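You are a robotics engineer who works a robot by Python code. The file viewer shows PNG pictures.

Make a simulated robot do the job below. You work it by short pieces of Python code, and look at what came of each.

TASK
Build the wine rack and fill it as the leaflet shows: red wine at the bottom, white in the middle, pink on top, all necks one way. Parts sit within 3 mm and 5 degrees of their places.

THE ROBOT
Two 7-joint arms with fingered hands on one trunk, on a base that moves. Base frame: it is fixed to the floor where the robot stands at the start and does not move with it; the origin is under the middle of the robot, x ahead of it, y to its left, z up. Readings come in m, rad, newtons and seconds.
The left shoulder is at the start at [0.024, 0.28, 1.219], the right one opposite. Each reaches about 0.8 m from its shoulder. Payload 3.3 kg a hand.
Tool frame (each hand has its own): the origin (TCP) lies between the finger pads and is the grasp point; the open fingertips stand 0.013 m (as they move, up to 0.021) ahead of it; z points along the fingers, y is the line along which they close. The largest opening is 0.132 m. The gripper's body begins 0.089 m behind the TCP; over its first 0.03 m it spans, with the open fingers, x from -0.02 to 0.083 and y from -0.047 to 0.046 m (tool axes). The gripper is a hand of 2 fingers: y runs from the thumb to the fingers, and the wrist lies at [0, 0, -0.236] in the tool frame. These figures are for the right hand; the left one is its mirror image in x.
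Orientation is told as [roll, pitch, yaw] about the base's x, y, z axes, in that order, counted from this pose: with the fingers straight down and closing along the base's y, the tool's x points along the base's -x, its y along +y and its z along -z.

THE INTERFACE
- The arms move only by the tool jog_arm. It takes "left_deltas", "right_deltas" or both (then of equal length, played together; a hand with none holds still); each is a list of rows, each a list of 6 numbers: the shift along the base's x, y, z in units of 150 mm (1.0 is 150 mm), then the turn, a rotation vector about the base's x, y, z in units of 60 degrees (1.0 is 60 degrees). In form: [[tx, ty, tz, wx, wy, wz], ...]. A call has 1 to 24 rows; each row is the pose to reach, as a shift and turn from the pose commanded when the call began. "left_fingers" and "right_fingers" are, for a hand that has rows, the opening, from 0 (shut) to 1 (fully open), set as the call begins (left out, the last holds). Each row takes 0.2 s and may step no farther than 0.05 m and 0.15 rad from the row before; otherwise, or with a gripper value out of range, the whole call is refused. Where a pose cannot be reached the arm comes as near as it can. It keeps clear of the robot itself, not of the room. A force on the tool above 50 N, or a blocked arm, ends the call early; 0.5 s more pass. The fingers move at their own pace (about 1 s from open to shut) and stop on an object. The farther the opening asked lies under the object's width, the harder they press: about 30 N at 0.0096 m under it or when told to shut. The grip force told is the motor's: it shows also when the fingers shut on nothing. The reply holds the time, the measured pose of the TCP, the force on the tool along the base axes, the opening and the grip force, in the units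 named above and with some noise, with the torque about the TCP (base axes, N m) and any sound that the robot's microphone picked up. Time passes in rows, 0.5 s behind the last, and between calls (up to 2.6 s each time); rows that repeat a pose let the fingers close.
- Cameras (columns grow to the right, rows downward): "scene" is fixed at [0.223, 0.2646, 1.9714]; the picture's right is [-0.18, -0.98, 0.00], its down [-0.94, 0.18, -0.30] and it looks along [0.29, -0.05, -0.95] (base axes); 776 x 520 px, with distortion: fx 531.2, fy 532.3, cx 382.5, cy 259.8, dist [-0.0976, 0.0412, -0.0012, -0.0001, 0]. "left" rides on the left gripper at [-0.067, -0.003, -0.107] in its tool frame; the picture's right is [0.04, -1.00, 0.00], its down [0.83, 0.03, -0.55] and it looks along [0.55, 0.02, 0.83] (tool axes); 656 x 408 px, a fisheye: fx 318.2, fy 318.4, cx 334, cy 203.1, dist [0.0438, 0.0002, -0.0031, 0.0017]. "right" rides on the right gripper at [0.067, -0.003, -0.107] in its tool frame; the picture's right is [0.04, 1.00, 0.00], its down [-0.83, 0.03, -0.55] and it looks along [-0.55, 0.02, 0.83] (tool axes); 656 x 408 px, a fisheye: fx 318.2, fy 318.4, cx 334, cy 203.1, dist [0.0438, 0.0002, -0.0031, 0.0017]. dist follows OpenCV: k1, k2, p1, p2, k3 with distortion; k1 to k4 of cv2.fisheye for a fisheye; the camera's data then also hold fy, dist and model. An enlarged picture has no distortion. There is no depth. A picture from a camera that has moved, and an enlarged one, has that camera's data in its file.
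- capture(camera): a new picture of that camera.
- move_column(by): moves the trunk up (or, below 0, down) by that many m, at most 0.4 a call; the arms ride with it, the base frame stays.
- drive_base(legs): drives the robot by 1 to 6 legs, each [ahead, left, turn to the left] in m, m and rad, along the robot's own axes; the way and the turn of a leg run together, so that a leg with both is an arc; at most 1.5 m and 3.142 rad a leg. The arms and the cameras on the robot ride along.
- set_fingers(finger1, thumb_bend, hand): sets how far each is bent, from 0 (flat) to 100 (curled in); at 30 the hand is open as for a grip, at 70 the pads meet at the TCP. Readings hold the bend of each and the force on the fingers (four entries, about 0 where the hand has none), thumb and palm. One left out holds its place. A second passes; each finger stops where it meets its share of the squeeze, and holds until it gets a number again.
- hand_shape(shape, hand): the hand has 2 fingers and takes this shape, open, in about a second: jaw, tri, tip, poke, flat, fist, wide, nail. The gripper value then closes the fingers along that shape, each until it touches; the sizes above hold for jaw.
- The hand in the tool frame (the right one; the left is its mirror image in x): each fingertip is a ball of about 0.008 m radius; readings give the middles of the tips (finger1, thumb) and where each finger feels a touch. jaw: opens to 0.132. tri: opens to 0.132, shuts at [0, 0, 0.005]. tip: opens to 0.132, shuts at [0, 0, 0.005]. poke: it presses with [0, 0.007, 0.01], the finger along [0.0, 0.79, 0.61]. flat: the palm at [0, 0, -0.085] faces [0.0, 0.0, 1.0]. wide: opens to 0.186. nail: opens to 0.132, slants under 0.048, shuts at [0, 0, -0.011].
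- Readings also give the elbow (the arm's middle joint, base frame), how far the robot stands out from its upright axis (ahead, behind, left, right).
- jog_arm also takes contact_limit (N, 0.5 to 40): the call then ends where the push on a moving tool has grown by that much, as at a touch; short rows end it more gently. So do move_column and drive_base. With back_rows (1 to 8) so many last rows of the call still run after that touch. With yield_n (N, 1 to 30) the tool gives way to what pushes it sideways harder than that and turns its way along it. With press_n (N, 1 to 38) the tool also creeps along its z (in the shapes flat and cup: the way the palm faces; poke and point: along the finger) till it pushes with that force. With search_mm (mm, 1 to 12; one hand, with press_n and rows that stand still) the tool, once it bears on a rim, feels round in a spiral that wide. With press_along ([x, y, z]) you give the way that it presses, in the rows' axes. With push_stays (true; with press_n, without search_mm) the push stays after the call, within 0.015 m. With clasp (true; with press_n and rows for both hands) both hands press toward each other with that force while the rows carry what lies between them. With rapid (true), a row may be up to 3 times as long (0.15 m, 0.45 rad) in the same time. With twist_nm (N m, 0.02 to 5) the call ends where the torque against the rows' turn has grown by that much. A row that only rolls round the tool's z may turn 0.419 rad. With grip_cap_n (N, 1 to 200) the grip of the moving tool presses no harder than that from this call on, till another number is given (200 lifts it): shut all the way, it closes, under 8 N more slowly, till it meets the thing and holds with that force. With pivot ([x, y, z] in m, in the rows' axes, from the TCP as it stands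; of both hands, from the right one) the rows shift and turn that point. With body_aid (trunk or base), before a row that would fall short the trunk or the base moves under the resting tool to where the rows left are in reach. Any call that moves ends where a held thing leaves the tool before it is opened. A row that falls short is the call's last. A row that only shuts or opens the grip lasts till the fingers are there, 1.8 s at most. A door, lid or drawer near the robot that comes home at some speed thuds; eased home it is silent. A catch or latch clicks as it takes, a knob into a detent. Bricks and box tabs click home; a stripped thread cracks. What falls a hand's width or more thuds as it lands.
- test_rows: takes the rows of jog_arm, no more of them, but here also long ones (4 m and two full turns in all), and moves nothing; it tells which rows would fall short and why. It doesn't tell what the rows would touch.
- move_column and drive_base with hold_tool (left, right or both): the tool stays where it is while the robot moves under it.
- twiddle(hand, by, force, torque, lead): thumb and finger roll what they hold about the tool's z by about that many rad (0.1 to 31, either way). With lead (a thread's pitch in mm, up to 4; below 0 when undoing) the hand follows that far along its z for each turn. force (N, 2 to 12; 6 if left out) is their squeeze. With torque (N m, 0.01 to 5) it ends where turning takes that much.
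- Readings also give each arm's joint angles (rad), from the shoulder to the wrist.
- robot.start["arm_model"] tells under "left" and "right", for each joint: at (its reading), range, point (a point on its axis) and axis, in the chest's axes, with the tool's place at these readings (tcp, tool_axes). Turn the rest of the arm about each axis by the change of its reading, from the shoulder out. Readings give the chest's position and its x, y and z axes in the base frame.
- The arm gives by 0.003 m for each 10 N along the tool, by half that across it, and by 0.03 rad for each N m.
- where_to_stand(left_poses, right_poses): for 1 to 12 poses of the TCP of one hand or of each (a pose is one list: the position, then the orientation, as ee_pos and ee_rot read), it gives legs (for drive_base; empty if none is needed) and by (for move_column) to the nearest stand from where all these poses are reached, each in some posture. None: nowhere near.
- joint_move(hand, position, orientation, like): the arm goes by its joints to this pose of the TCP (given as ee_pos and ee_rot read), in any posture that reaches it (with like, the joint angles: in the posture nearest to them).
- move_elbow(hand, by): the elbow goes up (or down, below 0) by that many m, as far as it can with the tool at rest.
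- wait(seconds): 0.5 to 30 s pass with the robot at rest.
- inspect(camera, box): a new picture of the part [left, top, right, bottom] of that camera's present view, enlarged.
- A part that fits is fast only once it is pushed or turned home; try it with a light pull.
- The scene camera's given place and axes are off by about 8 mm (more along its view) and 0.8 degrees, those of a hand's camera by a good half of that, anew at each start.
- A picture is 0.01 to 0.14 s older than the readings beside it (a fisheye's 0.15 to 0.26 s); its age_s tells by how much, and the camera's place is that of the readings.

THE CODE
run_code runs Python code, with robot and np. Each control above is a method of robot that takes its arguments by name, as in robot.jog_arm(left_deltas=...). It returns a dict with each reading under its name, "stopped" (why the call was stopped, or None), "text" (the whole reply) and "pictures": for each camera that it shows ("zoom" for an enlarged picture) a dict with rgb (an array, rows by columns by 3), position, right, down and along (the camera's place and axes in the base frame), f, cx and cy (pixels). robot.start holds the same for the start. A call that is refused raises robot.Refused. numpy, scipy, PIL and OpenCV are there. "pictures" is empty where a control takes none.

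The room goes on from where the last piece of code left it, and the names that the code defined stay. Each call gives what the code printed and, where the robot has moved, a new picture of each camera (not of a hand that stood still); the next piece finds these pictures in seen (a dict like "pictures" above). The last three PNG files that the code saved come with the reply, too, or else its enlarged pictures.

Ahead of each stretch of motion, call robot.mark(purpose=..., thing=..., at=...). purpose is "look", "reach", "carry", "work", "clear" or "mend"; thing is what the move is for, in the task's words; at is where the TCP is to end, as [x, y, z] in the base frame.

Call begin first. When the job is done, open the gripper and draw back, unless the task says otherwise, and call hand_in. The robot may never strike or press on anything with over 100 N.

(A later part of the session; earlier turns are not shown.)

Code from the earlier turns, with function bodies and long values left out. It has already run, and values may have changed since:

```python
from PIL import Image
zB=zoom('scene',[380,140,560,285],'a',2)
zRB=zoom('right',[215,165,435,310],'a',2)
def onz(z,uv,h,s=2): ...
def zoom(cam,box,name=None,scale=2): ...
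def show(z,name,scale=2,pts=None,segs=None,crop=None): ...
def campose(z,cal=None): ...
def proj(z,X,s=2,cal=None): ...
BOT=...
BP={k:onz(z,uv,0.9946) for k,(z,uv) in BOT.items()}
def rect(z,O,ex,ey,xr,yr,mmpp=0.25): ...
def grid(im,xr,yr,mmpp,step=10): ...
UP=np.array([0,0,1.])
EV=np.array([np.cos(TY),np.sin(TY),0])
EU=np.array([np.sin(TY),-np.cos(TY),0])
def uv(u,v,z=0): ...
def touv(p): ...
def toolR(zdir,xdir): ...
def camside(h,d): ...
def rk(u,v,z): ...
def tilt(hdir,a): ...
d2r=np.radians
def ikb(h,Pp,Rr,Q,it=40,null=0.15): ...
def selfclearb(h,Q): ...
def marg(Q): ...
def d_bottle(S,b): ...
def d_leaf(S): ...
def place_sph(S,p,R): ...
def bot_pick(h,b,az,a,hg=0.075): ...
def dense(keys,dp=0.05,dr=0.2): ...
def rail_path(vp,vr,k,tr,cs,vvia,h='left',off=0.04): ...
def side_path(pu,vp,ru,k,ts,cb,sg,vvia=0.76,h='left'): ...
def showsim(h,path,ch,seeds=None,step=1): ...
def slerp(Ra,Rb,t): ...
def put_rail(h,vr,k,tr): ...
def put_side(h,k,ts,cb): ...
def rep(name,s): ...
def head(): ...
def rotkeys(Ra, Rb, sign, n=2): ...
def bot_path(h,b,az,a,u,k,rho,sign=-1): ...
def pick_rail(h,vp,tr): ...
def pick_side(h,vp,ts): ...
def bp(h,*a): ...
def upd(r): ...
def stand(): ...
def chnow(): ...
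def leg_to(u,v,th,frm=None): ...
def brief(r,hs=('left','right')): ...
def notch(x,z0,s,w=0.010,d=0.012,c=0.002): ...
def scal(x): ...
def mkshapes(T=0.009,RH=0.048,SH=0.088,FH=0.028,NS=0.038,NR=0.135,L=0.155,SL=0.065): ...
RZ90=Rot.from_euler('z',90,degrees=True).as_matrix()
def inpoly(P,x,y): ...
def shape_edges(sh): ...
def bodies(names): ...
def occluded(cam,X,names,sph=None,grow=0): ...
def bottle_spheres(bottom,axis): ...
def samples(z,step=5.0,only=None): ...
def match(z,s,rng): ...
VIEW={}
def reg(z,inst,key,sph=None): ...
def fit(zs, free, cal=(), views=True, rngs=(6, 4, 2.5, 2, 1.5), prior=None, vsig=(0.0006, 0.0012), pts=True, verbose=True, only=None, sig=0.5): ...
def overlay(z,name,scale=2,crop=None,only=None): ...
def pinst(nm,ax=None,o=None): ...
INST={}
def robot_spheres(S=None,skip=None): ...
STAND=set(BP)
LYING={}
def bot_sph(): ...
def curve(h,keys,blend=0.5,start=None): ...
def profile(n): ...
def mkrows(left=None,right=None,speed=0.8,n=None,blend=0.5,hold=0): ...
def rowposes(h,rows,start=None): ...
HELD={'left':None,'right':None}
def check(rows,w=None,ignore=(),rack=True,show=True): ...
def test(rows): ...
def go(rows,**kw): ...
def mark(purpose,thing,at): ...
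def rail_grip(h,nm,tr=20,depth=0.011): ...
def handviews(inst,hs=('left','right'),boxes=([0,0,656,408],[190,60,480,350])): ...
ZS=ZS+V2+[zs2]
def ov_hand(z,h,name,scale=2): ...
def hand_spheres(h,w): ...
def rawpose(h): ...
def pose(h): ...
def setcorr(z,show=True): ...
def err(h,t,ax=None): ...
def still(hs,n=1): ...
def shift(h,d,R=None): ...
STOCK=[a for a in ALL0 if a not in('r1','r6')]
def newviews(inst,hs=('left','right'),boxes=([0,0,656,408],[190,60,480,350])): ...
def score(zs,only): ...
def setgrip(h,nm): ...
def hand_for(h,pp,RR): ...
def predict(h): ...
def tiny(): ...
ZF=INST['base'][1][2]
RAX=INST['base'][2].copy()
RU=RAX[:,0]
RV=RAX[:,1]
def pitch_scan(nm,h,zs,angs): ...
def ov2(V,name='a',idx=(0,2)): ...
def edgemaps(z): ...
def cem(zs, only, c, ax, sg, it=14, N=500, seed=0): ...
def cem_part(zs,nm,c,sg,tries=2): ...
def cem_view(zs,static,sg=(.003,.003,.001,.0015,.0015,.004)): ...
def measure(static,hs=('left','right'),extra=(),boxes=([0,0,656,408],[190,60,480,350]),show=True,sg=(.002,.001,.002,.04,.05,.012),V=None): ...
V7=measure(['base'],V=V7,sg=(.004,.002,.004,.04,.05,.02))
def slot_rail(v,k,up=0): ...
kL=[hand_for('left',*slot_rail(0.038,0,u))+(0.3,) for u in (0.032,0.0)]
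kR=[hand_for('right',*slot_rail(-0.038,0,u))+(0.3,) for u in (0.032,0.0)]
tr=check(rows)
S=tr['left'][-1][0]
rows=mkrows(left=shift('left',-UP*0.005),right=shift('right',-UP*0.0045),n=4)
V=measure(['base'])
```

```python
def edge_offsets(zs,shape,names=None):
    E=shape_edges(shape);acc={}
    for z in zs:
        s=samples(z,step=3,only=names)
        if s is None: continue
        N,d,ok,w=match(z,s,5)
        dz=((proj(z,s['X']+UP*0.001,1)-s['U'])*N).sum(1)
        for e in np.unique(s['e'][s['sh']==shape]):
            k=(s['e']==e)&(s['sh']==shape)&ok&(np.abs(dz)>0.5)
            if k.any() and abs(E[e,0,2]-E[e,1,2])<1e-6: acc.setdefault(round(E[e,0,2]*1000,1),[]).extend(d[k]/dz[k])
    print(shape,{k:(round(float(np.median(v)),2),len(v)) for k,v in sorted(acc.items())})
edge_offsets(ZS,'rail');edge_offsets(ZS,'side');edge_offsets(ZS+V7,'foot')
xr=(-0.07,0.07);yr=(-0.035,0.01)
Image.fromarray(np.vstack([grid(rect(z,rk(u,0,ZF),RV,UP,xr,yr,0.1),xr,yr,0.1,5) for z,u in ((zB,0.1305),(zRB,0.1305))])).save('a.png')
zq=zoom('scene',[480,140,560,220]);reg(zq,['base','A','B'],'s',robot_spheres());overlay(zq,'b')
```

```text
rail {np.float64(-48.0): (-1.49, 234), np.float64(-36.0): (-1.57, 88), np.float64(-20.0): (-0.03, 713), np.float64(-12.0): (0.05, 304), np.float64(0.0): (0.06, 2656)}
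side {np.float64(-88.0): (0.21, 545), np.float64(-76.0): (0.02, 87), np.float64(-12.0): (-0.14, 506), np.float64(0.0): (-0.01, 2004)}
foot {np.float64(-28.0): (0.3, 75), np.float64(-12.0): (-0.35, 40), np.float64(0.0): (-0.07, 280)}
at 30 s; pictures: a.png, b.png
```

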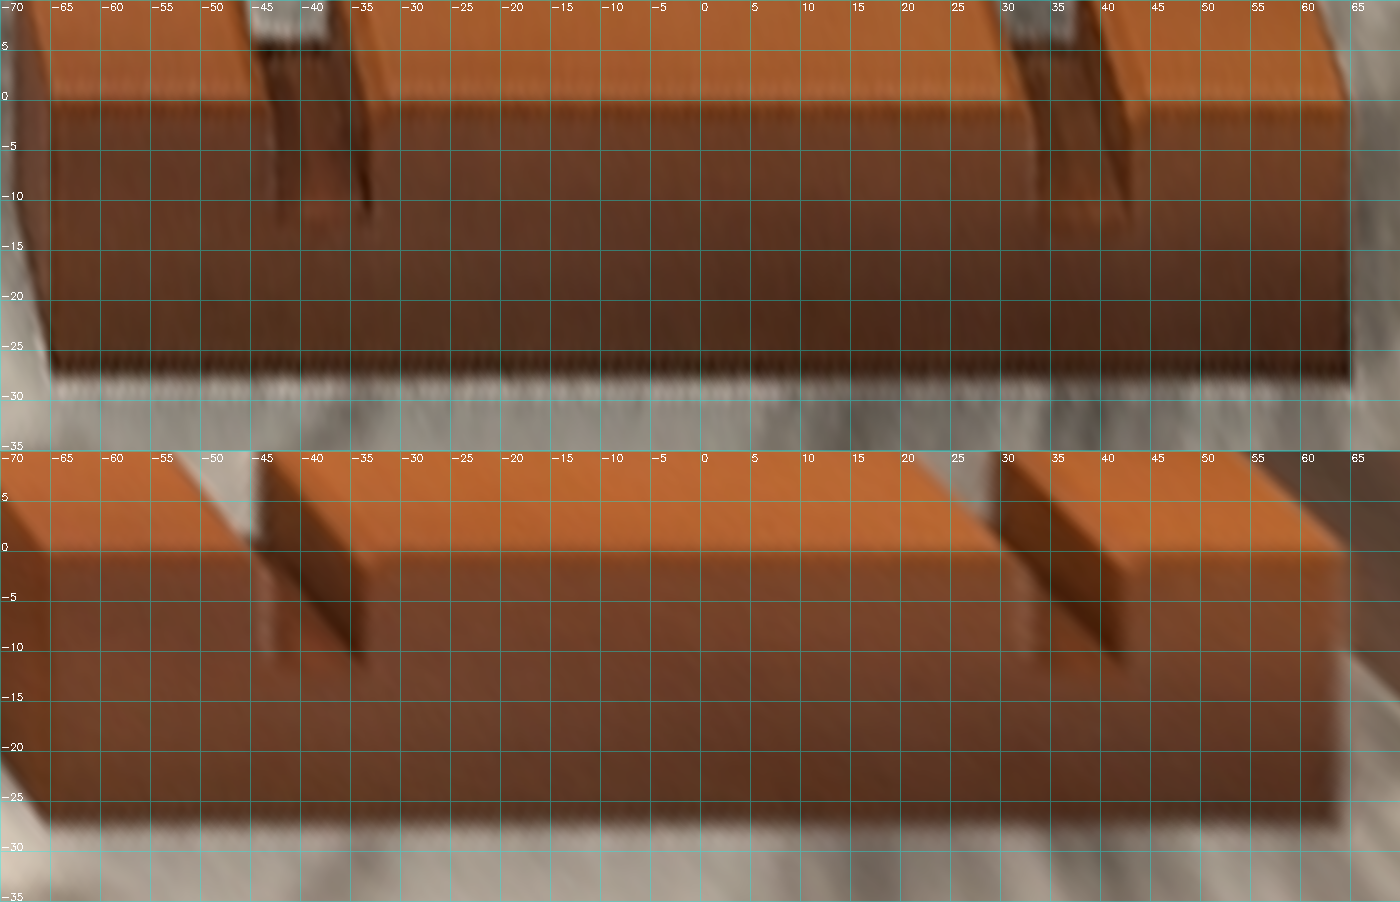

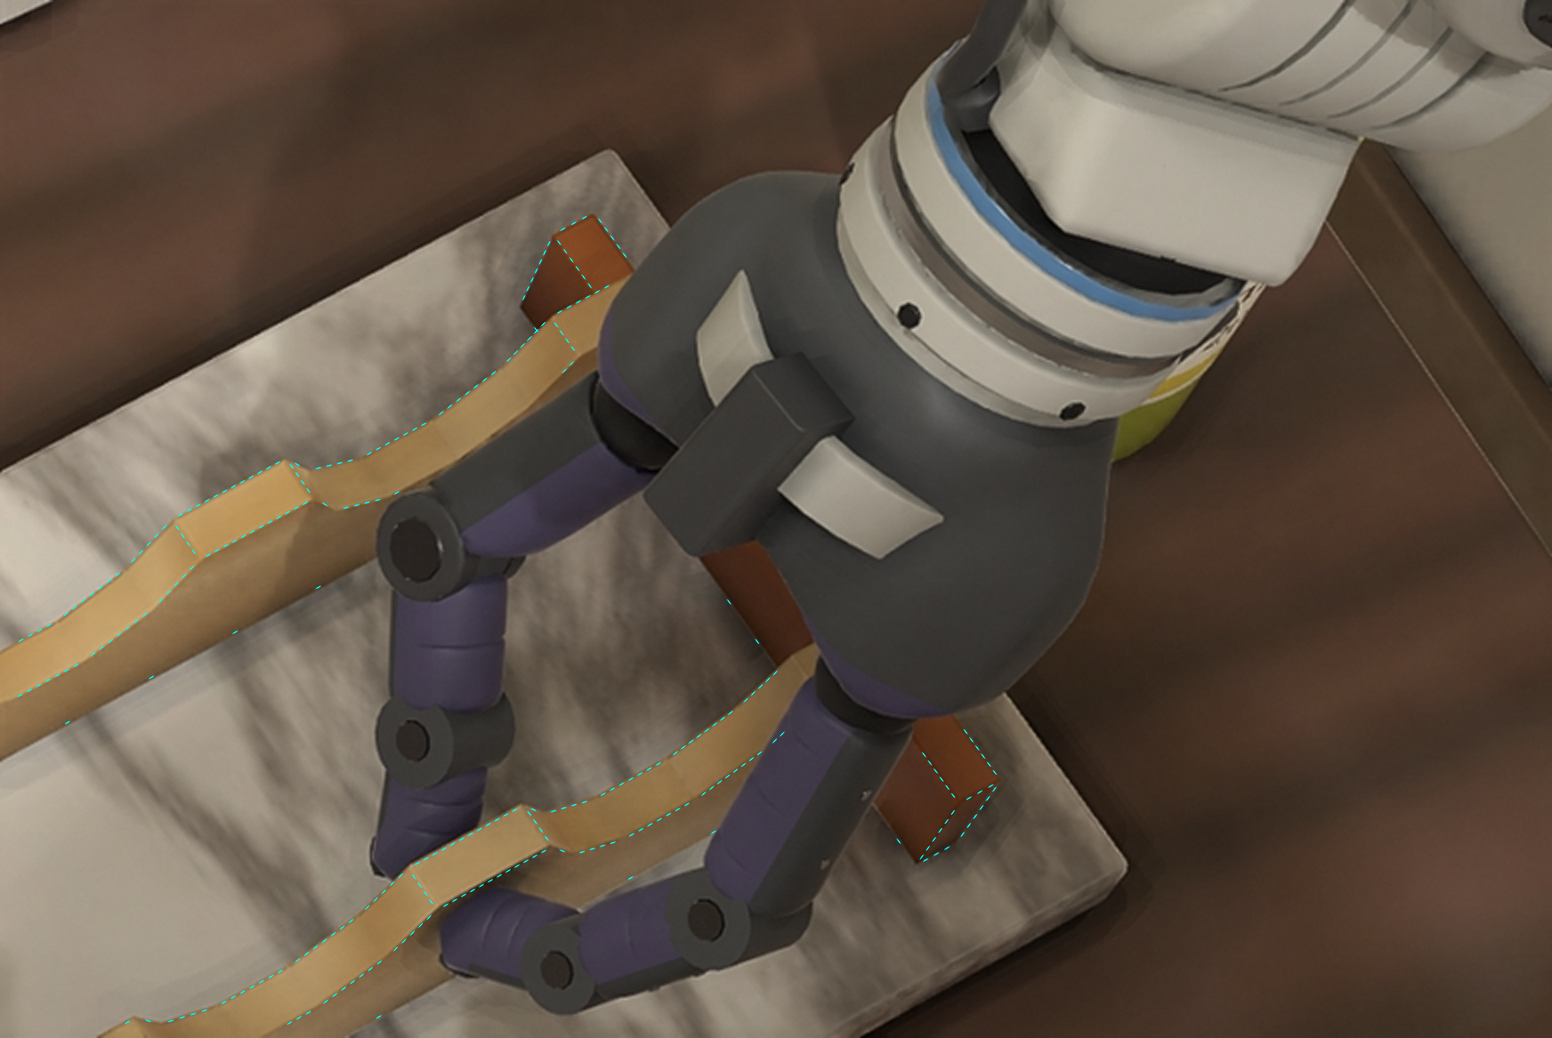

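```python
SH_=mkshapes(RH=0.050);PITCH=0.090
def slot_rail(v,k,up=0): return rk(0,v,ZF+0.026+PITCH*k+up),RAX
def slot_side(u,k,up=0): return rk(u,0,ZF+0.090+PITCH*k+up),RAX@RZ90
src=r'''
def d_part(S,names):
    m=np.full(len(S),9.)
    for nm,sh,p,R,use in bodies(names):
        P,T=SH_[sh];L=(S[:,:3]-p)@R;q=L[:,[0,2]];a=P;b=np.roll(P,-1,0);ab=b-a
        t=np.clip(((q[:,None]-a)*ab).sum(2)/(ab*ab).sum(1),0,1);d=np.linalg.norm(q[:,None]-(a+t[...,None]*ab),axis=2).min(1)
        d=np.where(inpoly(P,q[:,0],q[:,1]),0,d);m=np.minimum(m,np.hypot(d,np.maximum(np.abs(L[:,1])-T/2,0))-S[:,3])
    return m.min() if len(S) else 9
PROF=[(0.027,0.118),(0.024,0.130),(0.020,0.141),(0.016,0.152),(0.013,0.196)]
def d_lying(S,bottom,axis):
    w=S[:,:3]-bottom;s=w@axis;rr=np.linalg.norm(w-np.outer(s,axis),axis=1);d=np.full(len(S),9.)
    for r_,top in PROF: d=np.minimum(d,np.hypot(np.maximum(rr-r_,0),np.maximum(np.maximum(s-top,-s),0)))
    return (d-S[:,3]).min() if len(S) else 9
BUILT=['base']
def d_rack(S,top=None): return min([d_part(S,BUILT)]+[d_lying(S,*v) for v in LYING.values()])
ZB=0.7986
def slot_bot(u,k): return rk(u,0.058,ZF+0.033+PITCH*k),-RV
def bot_pick(h,b,az,a,hg=0.076):
    hd=EV*np.cos(az)+EU*np.sin(az);z=tilt(hd,a);R=toolR(z,camside(h,-UP))
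    return np.array([b[0],b[1],ZB+hg])-0.004*z,R
def bot_put(h,u,k,a,rho,hg=0.076):
    dn=-UP*np.cos(rho)+RU*np.sin(rho);z=RV*np.cos(a)+dn*np.sin(a);R=toolR(z,camside(h,RV));b,ax=slot_bot(u,k)
    return b+ax*hg-0.004*z,R
'''
open('lib7.py','w').write(src);exec(src)
for nm,v in (('A',0.038),('B',-0.038)): INST[nm]=['rail',*slot_rail(v,0)]
BUILT=['base','A','B']
def pick_clear(h,b,az,a,w,rest):
    p,R=bot_pick(h,BP[b],d2r(az),d2r(a));m=9
    for back in (0,0.02,0.04,0.06,0.08):
        S=place_sph(hand_spheres(h,w),p-R[:,2]*back,R)
        m=min([m,d_rack(S),d_leaf(S),d_part(S,[x for x in STOCK if x!='base'])]+[d_bottle(S,BP[c]) for c in rest])
    return int(m*1000)
for b,gone in (('redM',[]),('redN',['redM']),('redR',['redM','redN'])):
    for a in (45,55):
        print(b,a,[(az,pick_clear('left',b,az,a,0.07,[c for c in STAND if c!=b and c not in gone])) for az in range(30,121,10)])
LY0=dict(LYING)
for u,nb in ((0.08,[]),(0,[0.08]),(-0.08,[0,0.08])):
    LYING.clear();LYING.update({i:slot_bot(x,0) for i,x in enumerate(nb)})
    for a in (45,55):
        o=[]
        for rho in (0,10,20,30):
            S=place_sph(hand_spheres('left',0.066),*bot_put('left',u,0,d2r(a),d2r(rho)));o.append((rho,int(1000*d_rack(S)),int(1000*min(d_bottle(S,BP[c]) for c in STAND if not c.startswith('red') or (c=='redR' and u>-0.05)))))
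        print(u,a,o)
LYING.clear()
```

```text
redM 45 [(30, -9), (40, -6), (50, 0), (60, 6), (70, 13), (80, 20), (90, 24), (100, 29), (110, 32), (120, 26)]
redM 55 [(30, -15), (40, -9), (50, -3), (60, 6), (70, 8), (80, 10), (90, 8), (100, 8), (110, 10), (120, 24)]
redN 45 [(30, 21), (40, 27), (50, 34), (60, 41), (70, 49), (80, 51), (90, 37), (100, 32), (110, 33), (120, 32)]
redN 55 [(30, 21), (40, 27), (50, 34), (60, 41), (70, 49), (80, 36), (90, 17), (100, 8), (110, 11), (120, 8)]
redR 45 [(30, -44), (40, -46), (50, -34), (60, -17), (70, -9), (80, -2), (90, 3), (100, 5), (110, -1), (120, -7)]
redR 55 [(30, -42), (40, -46), (50, -32), (60, -25), (70, -10), (80, -7), (90, 0), (100, 6), (110, 0), (120, -11)]
0.08 45 [(0, 7, 72), (10, 2, 72), (20, -4, 74), (30, -8, 77)]
0.08 55 [(0, 8, 72), (10, 4, 72), (20, -1, 74), (30, -6, 77)]
0 45 [(0, 1, 146), (10, 2, 141), (20, -4, 134), (30, -8, 113)]
0 55 [(0, 2, 147), (10, 3, 140), (20, -1, 122), (30, -6, 91)]
-0.08 45 [(0, 1, 74), (10, 2, 73), (20, -3, 72), (30, -6, 69)]
-0.08 55 [(0, 2, 73), (10, 3, 71), (20, 0, 69), (30, -3, 55)]
at 30 s; pictures: none, as the robot has not moved
```

```python
def bot_keys(h,b,az,a,u,k,rho,sign,hg=0.076,zl=1.07):
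    p0,Ra=bot_pick(h,BP[b],d2r(az),d2r(a),hg);p1,Rb=bot_put(h,u,k,d2r(a),d2r(rho),hg);zc=max(1.03,p1[2]+0.05)
    f=rotkeys(Ra,Rb,sign);A=np.r_[p0[:2],zl];B=np.r_[p1[:2],zc]
    return [(p0,Ra),(A,Ra),((A+B)/2+UP*0.02,f(0.5)),(B,Rb),(p1,Rb)]
def fwd(h,path,ch,q0):
    Q=np.array([q0]);m=[];
    for i,(p,R) in enumerate(path):
        Q,e=ikb(h,np.array([ch[1].T@(p-ch[0])]),np.array([ch[1].T@R]),Q,it=30 if i==0 else 9,null=0.12)
        m.append(marg(Q)[0] if e[0]<3e-3 and selfclearb(h,Q)[0]>0 else -1)
        if i==0: qa=Q[0].copy()
    return round(float(min(m)),2),int(np.argmin(m)),len(m),qa.round(1).tolist(),Q[0].round(1).tolist()
ch=chnow()
for b,az,u in (('redN',60,0.08),('redN',75,0.08),('redM',80,0.08),('redM',60,0),('redM',45,0),('redN',70,0),('redR',100,-0.08)):
    for a,rho in ((55,10),(60,12)):
        print(b,az,u,a,fwd('left',dense(bot_keys('left',b,az,a,u,0,rho,-1),0.05,0.25),ch,[1.6,1.2,-2.1,1.7,-0.3,0.2,-0.5]))
for az in (-45,-60):
  for a in (55,60):
    print('R redR',az,a,pick_clear('right','redR',az,a,0.07,[c for c in STAND if c not in('redR',)]),fwd('right',dense(bot_keys('right','redR',az,a,0.08,0,-8,-1),0.05,0.25),ch,[1.4,0,-2,1.3,-0.7,-0.4,0.3]))
```

```text
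redN 60 0.08 55 (-1.0, 10, 26, [1.2, 1.5, -2.1, 1.7, 0.0, 0.6, -0.7], [0.5, -0.4, -0.4, 1.4, 1.5, -0.3, 0.3])
redN 60 0.08 60 (-1.0, 10, 26, [1.1, 1.5, -2.1, 1.6, 0.2, 0.7, -0.7], [0.3, -0.4, -0.2, 1.3, 1.5, 0.7, 0.2])
redN 75 0.08 55 (-1.0, 13, 26, [1.3, 1.4, -2.1, 1.5, -0.3, 0.9, -1.0], [0.4, -0.4, -0.7, 1.2, 1.3, -0.9, 1.1])
redN 75 0.08 60 (-1.0, 12, 26, [1.2, 1.3, -2.1, 1.4, -0.1, 1.0, -0.9], [0.3, -0.4, -0.4, 1.4, 1.5, 0.3, 0.2])
redM 80 0.08 55 (-1.0, 17, 26, [1.3, 1.0, -2.1, 0.8, -0.2, 1.2, -0.8], [0.5, -0.4, -0.9, 1.1, 0.9, -1.2, 1.8])
redM 80 0.08 60 (-1.0, 16, 26, [1.1, 0.9, -2.0, 0.7, 0.0, 1.4, -0.7], [0.5, -0.4, -0.3, 1.3, 1.5, 0.3, 0.2])
redM 60 0 55 (-1.0, 15, 26, [1.2, 1.2, -2.0, 1.3, -0.0, 0.7, -0.6], [0.5, -0.1, -1.0, 1.5, 0.8, -1.4, 1.9])
redM 60 0 60 (-1.0, 14, 26, [1.1, 1.2, -2.0, 1.2, 0.2, 0.8, -0.5], [0.5, -0.2, -0.9, 1.5, 0.8, -1.4, 1.7])
redM 45 0 55 (-1.0, 13, 24, [1.2, 1.3, -2.0, 1.6, 0.1, 0.4, -0.4], [0.6, -0.0, -1.0, 1.6, -0.2, -1.4, 2.9])
redM 45 0 60 (-1.0, 12, 24, [1.1, 1.3, -2.0, 1.5, 0.3, 0.5, -0.4], [0.5, -0.2, -0.8, 1.5, 0.9, -1.4, 1.7])
redN 70 0 55 (-1.0, 13, 26, [1.2, 1.4, -2.1, 1.5, -0.2, 0.8, -0.9], [0.3, -0.4, -0.4, 1.5, 1.5, -0.8, 0.5])
redN 70 0 60 (-1.0, 12, 26, [1.1, 1.4, -2.1, 1.4, 0.0, 0.9, -0.8], [0.4, -0.4, -0.3, 1.5, 1.5, -0.8, 0.3])
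redR 100 -0.08 55 (-1.0, 18, 26, [1.4, 0.8, -2.1, 1.1, -0.4, 1.0, -1.0], [0.2, -0.4, -0.4, 1.7, 1.3, -1.1, 0.7])
redR 100 -0.08 60 (-1.0, 17, 26, [1.3, 0.7, -2.1, 1.0, -0.3, 1.1, -0.9], [0.5, -0.4, -0.2, 1.7, 1.5, -0.9, 0.0])
R redR -45 55 23 (0.04, 4, 20, [1.0, -0.3, -1.9, 1.1, -0.1, -0.8, 0.0], [1.6, 0.2, -2.1, 1.7, -0.8, -0.7, -1.7])
R redR -45 60 23 (0.09, 0, 20, [1.0, -0.3, -2.0, 1.1, 0.1, -0.8, -0.1], [1.6, 0.2, -2.0, 1.6, -0.9, -0.5, -1.8])
R redR -60 55 21 (0.16, 0, 18, [1.1, -0.2, -1.9, 1.1, -0.2, -0.5, -0.1], [1.6, 0.1, -2.2, 1.7, -0.8, -0.6, -1.6])
R redR -60 60 21 (0.19, 0, 18, [1.1, -0.2, -1.9, 1.1, 0.0, -0.4, -0.2], [1.7, 0.1, -2.2, 1.7, -0.8, -0.5, -1.7])
at 30 s; pictures: none, as the robot has not moved
```

```python
for b,az,u in (('redN',60,0),('redN',70,0),('redN',80,0),('redM',80,0),('redM',60,-0.08),('redM',45,-0.08),('redN',60,-0.08)):
    for a,rho in ((55,10),(60,12)):
        print(b,az,u,a,fwd('left',dense(bot_keys('left',b,az,a,u,0,rho,1),0.05,0.25),ch,[1.6,1.2,-2.1,1.7,-0.3,0.2,-0.5]))
for az in (-55,-65,-75):
  for a in (55,):
    print('R redR',az,a,pick_clear('right','redR',az,a,0.075,[c for c in STAND if c not in('redR',)]),fwd('right',dense(bot_keys('right','redR',az,a,0.08,0,-5,-1),0.05,0.25),ch,[1.4,0,-2,1.3,-0.7,-0.4,0.3]))
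# refine bottle places with the refined scene calibration
for k,(z,q) in BOT.items(): BP[k]=onz(z,q,0.9946);print(k,touv(BP[k]),end='; ')
zT=zoom('scene',[255,175,425,375],'a')
```

```text
redN 60 0 55 (0.18, 11, 18, [1.2, 1.5, -2.1, 1.7, 0.0, 0.6, -0.7], [1.6, -0.2, -2.1, 1.5, -1.0, -0.6, -1.4])
redN 60 0 60 (0.21, 11, 18, [1.1, 1.5, -2.1, 1.6, 0.2, 0.7, -0.7], [1.6, -0.1, -2.0, 1.4, -0.9, -0.5, -1.5])
redN 70 0 55 (0.21, 17, 18, [1.2, 1.4, -2.1, 1.5, -0.2, 0.8, -0.9], [1.6, -0.2, -2.1, 1.5, -0.9, -0.6, -1.4])
redN 70 0 60 (0.29, 17, 18, [1.1, 1.4, -2.1, 1.4, 0.0, 0.9, -0.8], [1.6, -0.1, -2.1, 1.5, -0.9, -0.5, -1.5])
redN 80 0 55 (0.19, 17, 18, [1.3, 1.3, -2.1, 1.4, -0.4, 1.0, -1.1], [1.6, -0.2, -2.2, 1.5, -0.9, -0.5, -1.3])
redN 80 0 60 (0.25, 17, 18, [1.2, 1.3, -2.1, 1.3, -0.2, 1.1, -1.0], [1.6, -0.1, -2.2, 1.5, -0.8, -0.4, -1.4])
redM 80 0 55 (0.16, 17, 18, [1.3, 1.0, -2.1, 0.8, -0.2, 1.2, -0.8], [1.7, -0.2, -2.2, 1.5, -0.9, -0.5, -1.3])
redM 80 0 60 (0.12, 4, 18, [1.1, 0.9, -2.0, 0.7, 0.0, 1.4, -0.7], [1.7, -0.2, -2.2, 1.5, -0.8, -0.4, -1.4])
redM 60 -0.08 55 (0.36, 14, 18, [1.2, 1.2, -2.0, 1.3, -0.0, 0.7, -0.6], [1.6, 0.1, -2.2, 1.7, -0.9, -0.7, -1.4])
redM 60 -0.08 60 (0.42, 17, 18, [1.1, 1.2, -2.0, 1.2, 0.2, 0.8, -0.5], [1.6, 0.1, -2.1, 1.7, -0.8, -0.6, -1.5])
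redM 45 -0.08 55 (0.27, 14, 18, [1.2, 1.3, -2.0, 1.6, 0.1, 0.4, -0.4], [1.6, 0.1, -2.1, 1.7, -0.9, -0.7, -1.5])
redM 45 -0.08 60 (0.29, 14, 18, [1.1, 1.3, -2.0, 1.5, 0.3, 0.5, -0.4], [1.6, 0.2, -2.1, 1.7, -0.9, -0.6, -1.6])
redN 60 -0.08 55 (0.16, 11, 18, [1.2, 1.5, -2.1, 1.7, 0.0, 0.6, -0.7], [1.6, 0.1, -2.1, 1.7, -0.9, -0.7, -1.5])
redN 60 -0.08 60 (0.18, 12, 18, [1.1, 1.5, -2.1, 1.6, 0.2, 0.7, -0.7], [1.5, 0.2, -2.0, 1.7, -0.9, -0.6, -1.6])
R redR -55 55 22 (0.14, 0, 18, [1.1, -0.3, -1.9, 1.1, -0.2, -0.6, -0.1], [1.6, 0.1, -2.2, 1.7, -0.9, -0.6, -1.6])
R redR -65 55 16 (0.17, 0, 18, [1.1, -0.2, -1.9, 1.1, -0.2, -0.3, -0.1], [1.7, 0.0, -2.2, 1.7, -0.8, -0.6, -1.6])
R redR -75 55 11 (0.17, 0, 18, [1.2, -0.2, -1.9, 1.0, -0.2, -0.1, -0.2], [1.7, -0.0, -2.3, 1.7, -0.8, -0.6, -1.5])
pinkL [-0.1944  0.7806  0.9946]; pinkR [-0.0418  0.7326  0.9946]; whL [-0.1455  0.6699  0.9946]; whR [-0.0237  0.6275  0.9946]; redR [-0.0235  0.5373  0.9946]; redM [-0.182   0.5613  0.9946]; redN [-0.18    0.455   0.9946]; pinkN [-0.0886  0.4503  0.9946]; whFar [0.4249 0.652  0.9946];
at 30 s; pictures: a.png
```

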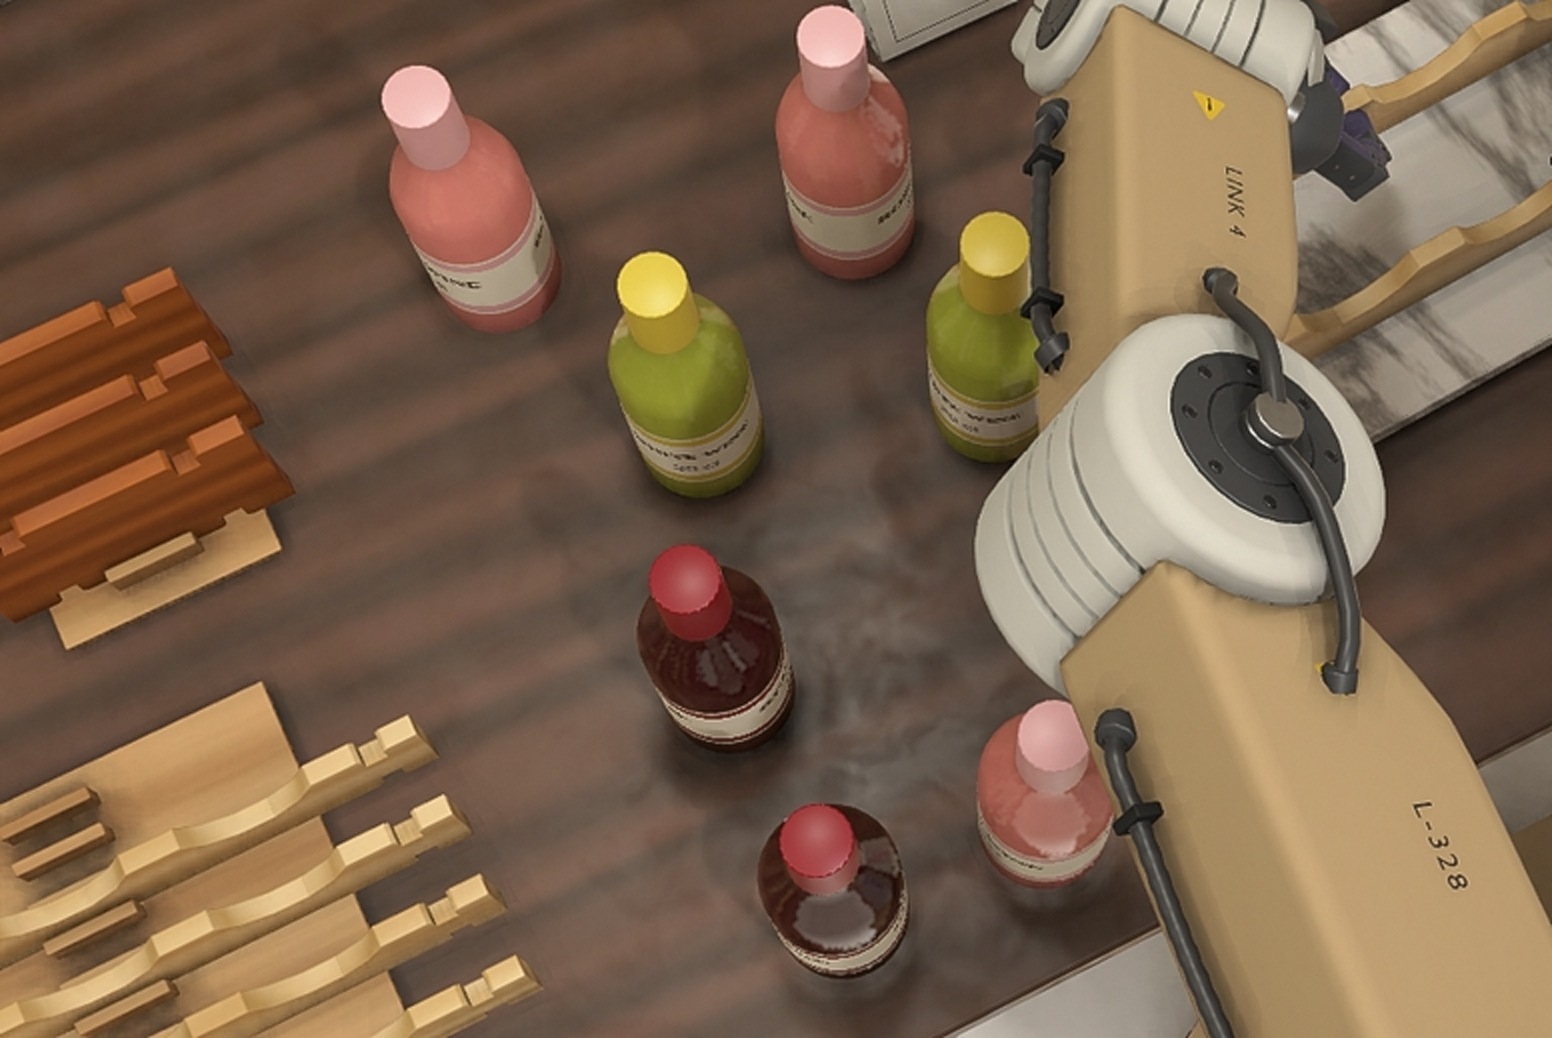

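```python
HELD['left']=HELD['right']=None
def back(t,d): return (t[0]-t[1][:,2]*d,t[1])
gR=bot_pick('right',BP['redR'],d2r(-57),d2r(57));gL=bot_pick('left',BP['redN'],d2r(68),d2r(58))
pl,Rl=pose('left');pr_,Rr_=pose('right')
kL=[(pl+UP*0.1-EU*0.005,Rl,0.5),(uv(0.10,0.63,1.08),slerp(Rl,gL[1],0.15)),(uv(-0.27,0.44,1.09),slerp(Rl,gL[1],0.9),(0.3,0.5)),back(gL,0.10)+(0.5,),back(gL,0.055)]
kR=[(pr_+UP*0.06+EU*0.02,Rr_,0.5),(uv(0.20,0.50,0.96),slerp(Rr_,gR[1],0.6)),back(gR,0.11)+(0.5,),back(gR,0.055)]
rows=mkrows(left=kL,right=kR,speed=0.85)
tr=check(rows,w={'left':0.085,'right':0.078});test(rows)
```

```text
left 22 rows {'bottle': (0.028, 0), 'leaf': (0.102, 0), 'rack': (0.016, 0), 'other': (0.069, 0), 'marg': (0.034, 15)} qend [ 1.61  1.53 -2.45  1.47 -0.15  0.98 -0.88]
right 22 rows {'bottle': (0.029, 0), 'leaf': (0.161, 0), 'rack': (0.012, 0), 'other': (0.069, 0), 'marg': (0.333, 21)} qend [ 1.12 -0.07 -1.85  1.51 -0.12 -0.71 -0.12]
test: every row is in reach
left fingertips at the last pose, as now bent (base frame): [[0.349, 0.331, 0.899], [0.363, 0.341, 0.898]]
right fingertips at the last pose, as now bent (base frame): [[0.485, 0.132, 0.9], [0.502, 0.126, 0.9]]
at 30 s; pictures: scene
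```

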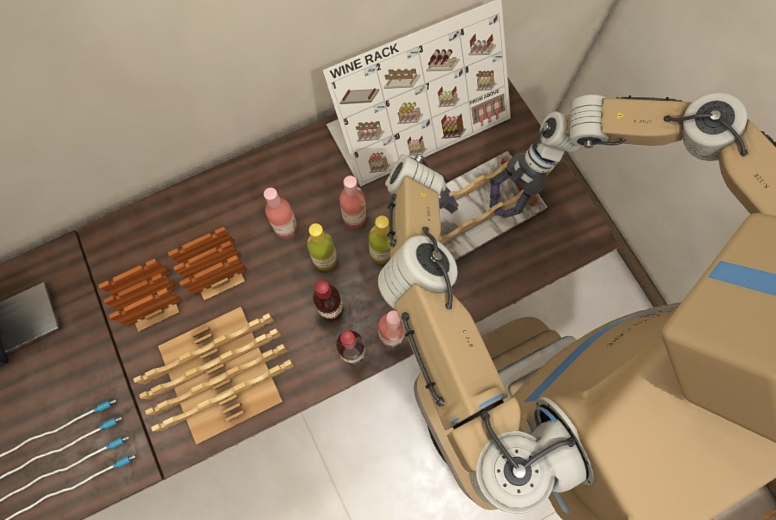

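```python
def lead(rows,n=1): return {k:[[0.]*6]*n+v for k,v in rows.items()}
mark('reach','red wine bottles',gR[0])
r=go(lead(rows),left_fingers=0.62,right_fingers=0.59)
err('left',back(gL,0.055));err('right',back(gR,0.055))
STATIC=[a for a in STOCK]+['A','B']
V=measure(STATIC)
def bot_segs(z,bottom,axis):
    cam,_=campose(z);sg=[];pr=[(0.0255,0),(0.027,0.002),(0.027,0.113),(0.0245,0.128),(0.018,0.143),(0.013,0.154),(0.013,0.196)]
    n=np.cross(axis,bottom-cam);n/=np.linalg.norm(n);m=np.cross(n,axis);D=np.linalg.norm((cam-bottom)-axis*((cam-bottom)@axis));m=m*np.sign(m@(cam-bottom))
    for s in (1,-1):
        Q=[bottom+axis*h+r*(s*n*np.sqrt(1-(r/D)**2)+m*r/D) for r,h in pr];sg+=list(zip(Q[:-1],Q[1:]))
    t=np.linspace(0,2*np.pi,25)
    for r_,h_ in ((0.013,0.196),(0.027,0.0275),(0.027,0.089)):
        Q=bottom+axis*h_+r_*(np.outer(np.cos(t),n)+np.outer(np.sin(t),m));sg+=[(a,b) for a,b in zip(Q[:-1],Q[1:]) if h_>0.1 or (a-bottom)@m>r_*r_/D]
    return sg
def ovb(z,bots,scale=1):
    show(z,'t',scale,segs=[s for b in bots for s in bot_segs(z,*b)]);return np.array(Image.open('t.png'))
def standing(b): return np.r_[BP[b][:2],ZB],UP
im=np.hstack([ovb(V[0],[standing('redN'),standing('pinkN'),standing('redM')]),ovb(V[2],[standing('redR'),standing('whR'),standing('pinkN')])])
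import os;os.remove('t.png');Image.fromarray(im).save('a.png')
```

```text
t 37.6 stopped None stand (np.float64(0.2049), np.float64(0.1404), np.float64(0.2)) chest z 1.2522 []
  left uvz [-0.2257  0.4368  0.9016] F [-0.4, -0.1, -1.1] T [-0.01, 0.03, -0.01] w 0.082 grip 0.2 q [ 1.7   1.56 -2.52  1.51 -0.18  0.96 -0.9 ]
  right uvz [0.0189 0.5106 0.8998] F [-0.5, 0.3, 0.7] T [0.04, -0.02, 0.03] w 0.0762 grip 0.0 q [ 1.15 -0.07 -1.9   1.55 -0.1  -0.74 -0.08]
  >> ["left joints allow a turn about the tool's z of: [2.094, -3.84]", "right joints allow a turn about the tool's z of: [2.094, -1.222]"]
err left [ 0.7  0.6 -4.2] [-0.25 -0.42  0.05]
err right [ 0.9  0.3 -6.9] [ 0.11 -0.28 -0.02]
[('l', 231, 233, 0.5), ('l', 4, 4, 0.17), ('r', 208, 208, 0.34), ('r', 108, 108, 0.31)]
corr left [-1.8 -0.4 -0.6] [-0.05  0.07 -0.27]
corr right [0.7 0.8 0.3] [ 0.05 -0.02  0.19]
scores [0.85, 0.81]
at 38 s; pictures: scene, right, left, a.png
```

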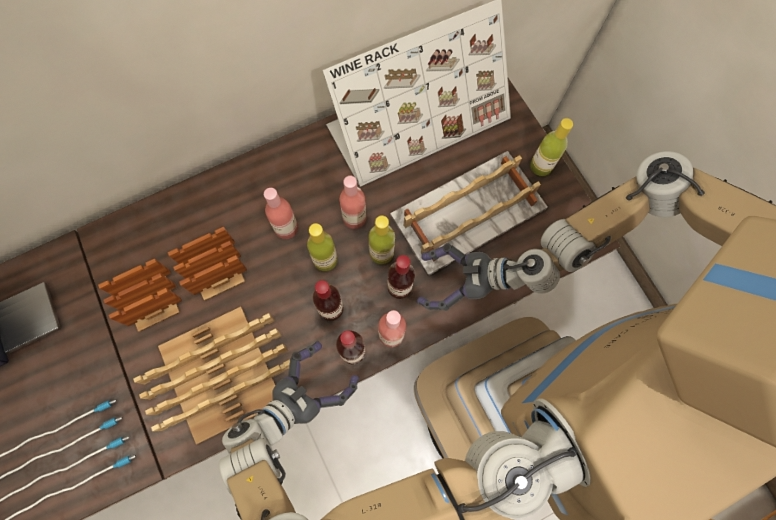

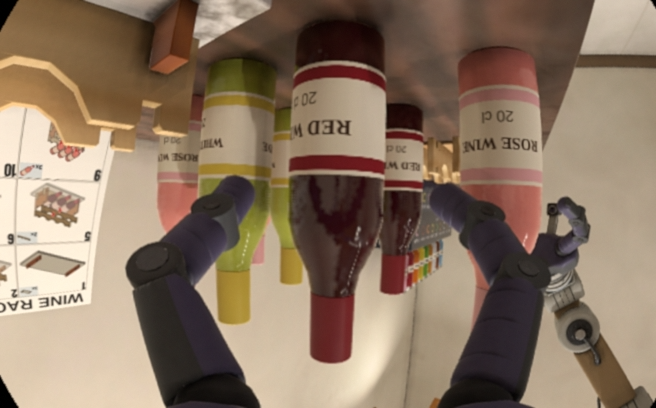

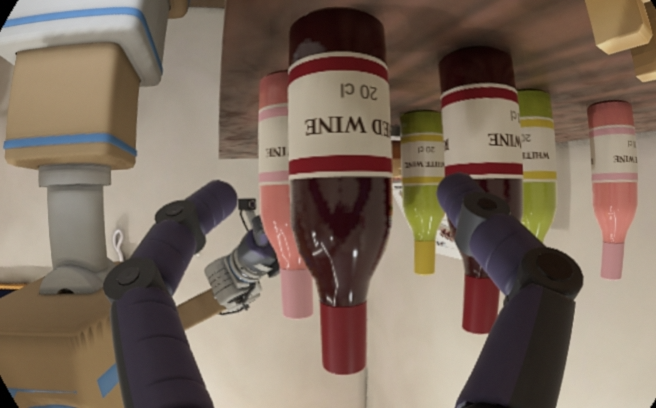

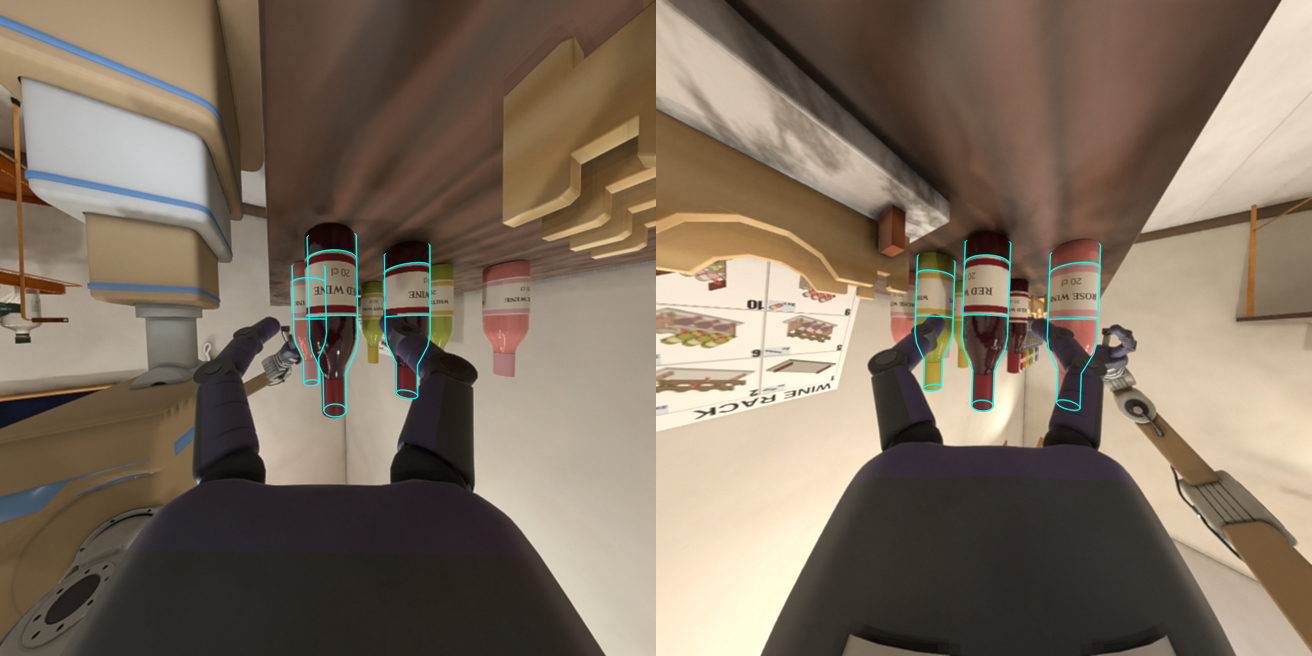

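```python
zq=zoom('left',[150,0,530,380]);zq['dv']=VIEW[V[0]['key']]
b0,ax=standing('redN');cam,_=campose(zq);n=np.cross(ax,b0-cam);n/=np.linalg.norm(n)
xr=(-0.045,0.045);yr=(-0.015,0.21)
zq2=zoom('right',[150,0,530,380]);zq2['dv']=VIEW[V[2]['key']]
b1,_=standing('redR');cam2,_=campose(zq2);n2=np.cross(ax,b1-cam2);n2/=np.linalg.norm(n2)
print(cam,cam2)
Image.fromarray(np.hstack([grid(rect(zq,b0,n,UP,xr,yr,0.2),xr,yr,0.2),grid(rect(zq2,b1,n2,UP,xr,yr,0.2),xr,yr,0.2)])).save('a.png')
Image.fromarray(np.hstack([ovb(zq,[standing('redN')]),ovb(zq2,[standing('redR')])])).save('b.png');os.remove('t.png')
```

```text
[0.2783 0.4358 0.8955] [ 0.4596 -0.0042  0.9007]
at 38 s; pictures: a.png, b.png
```

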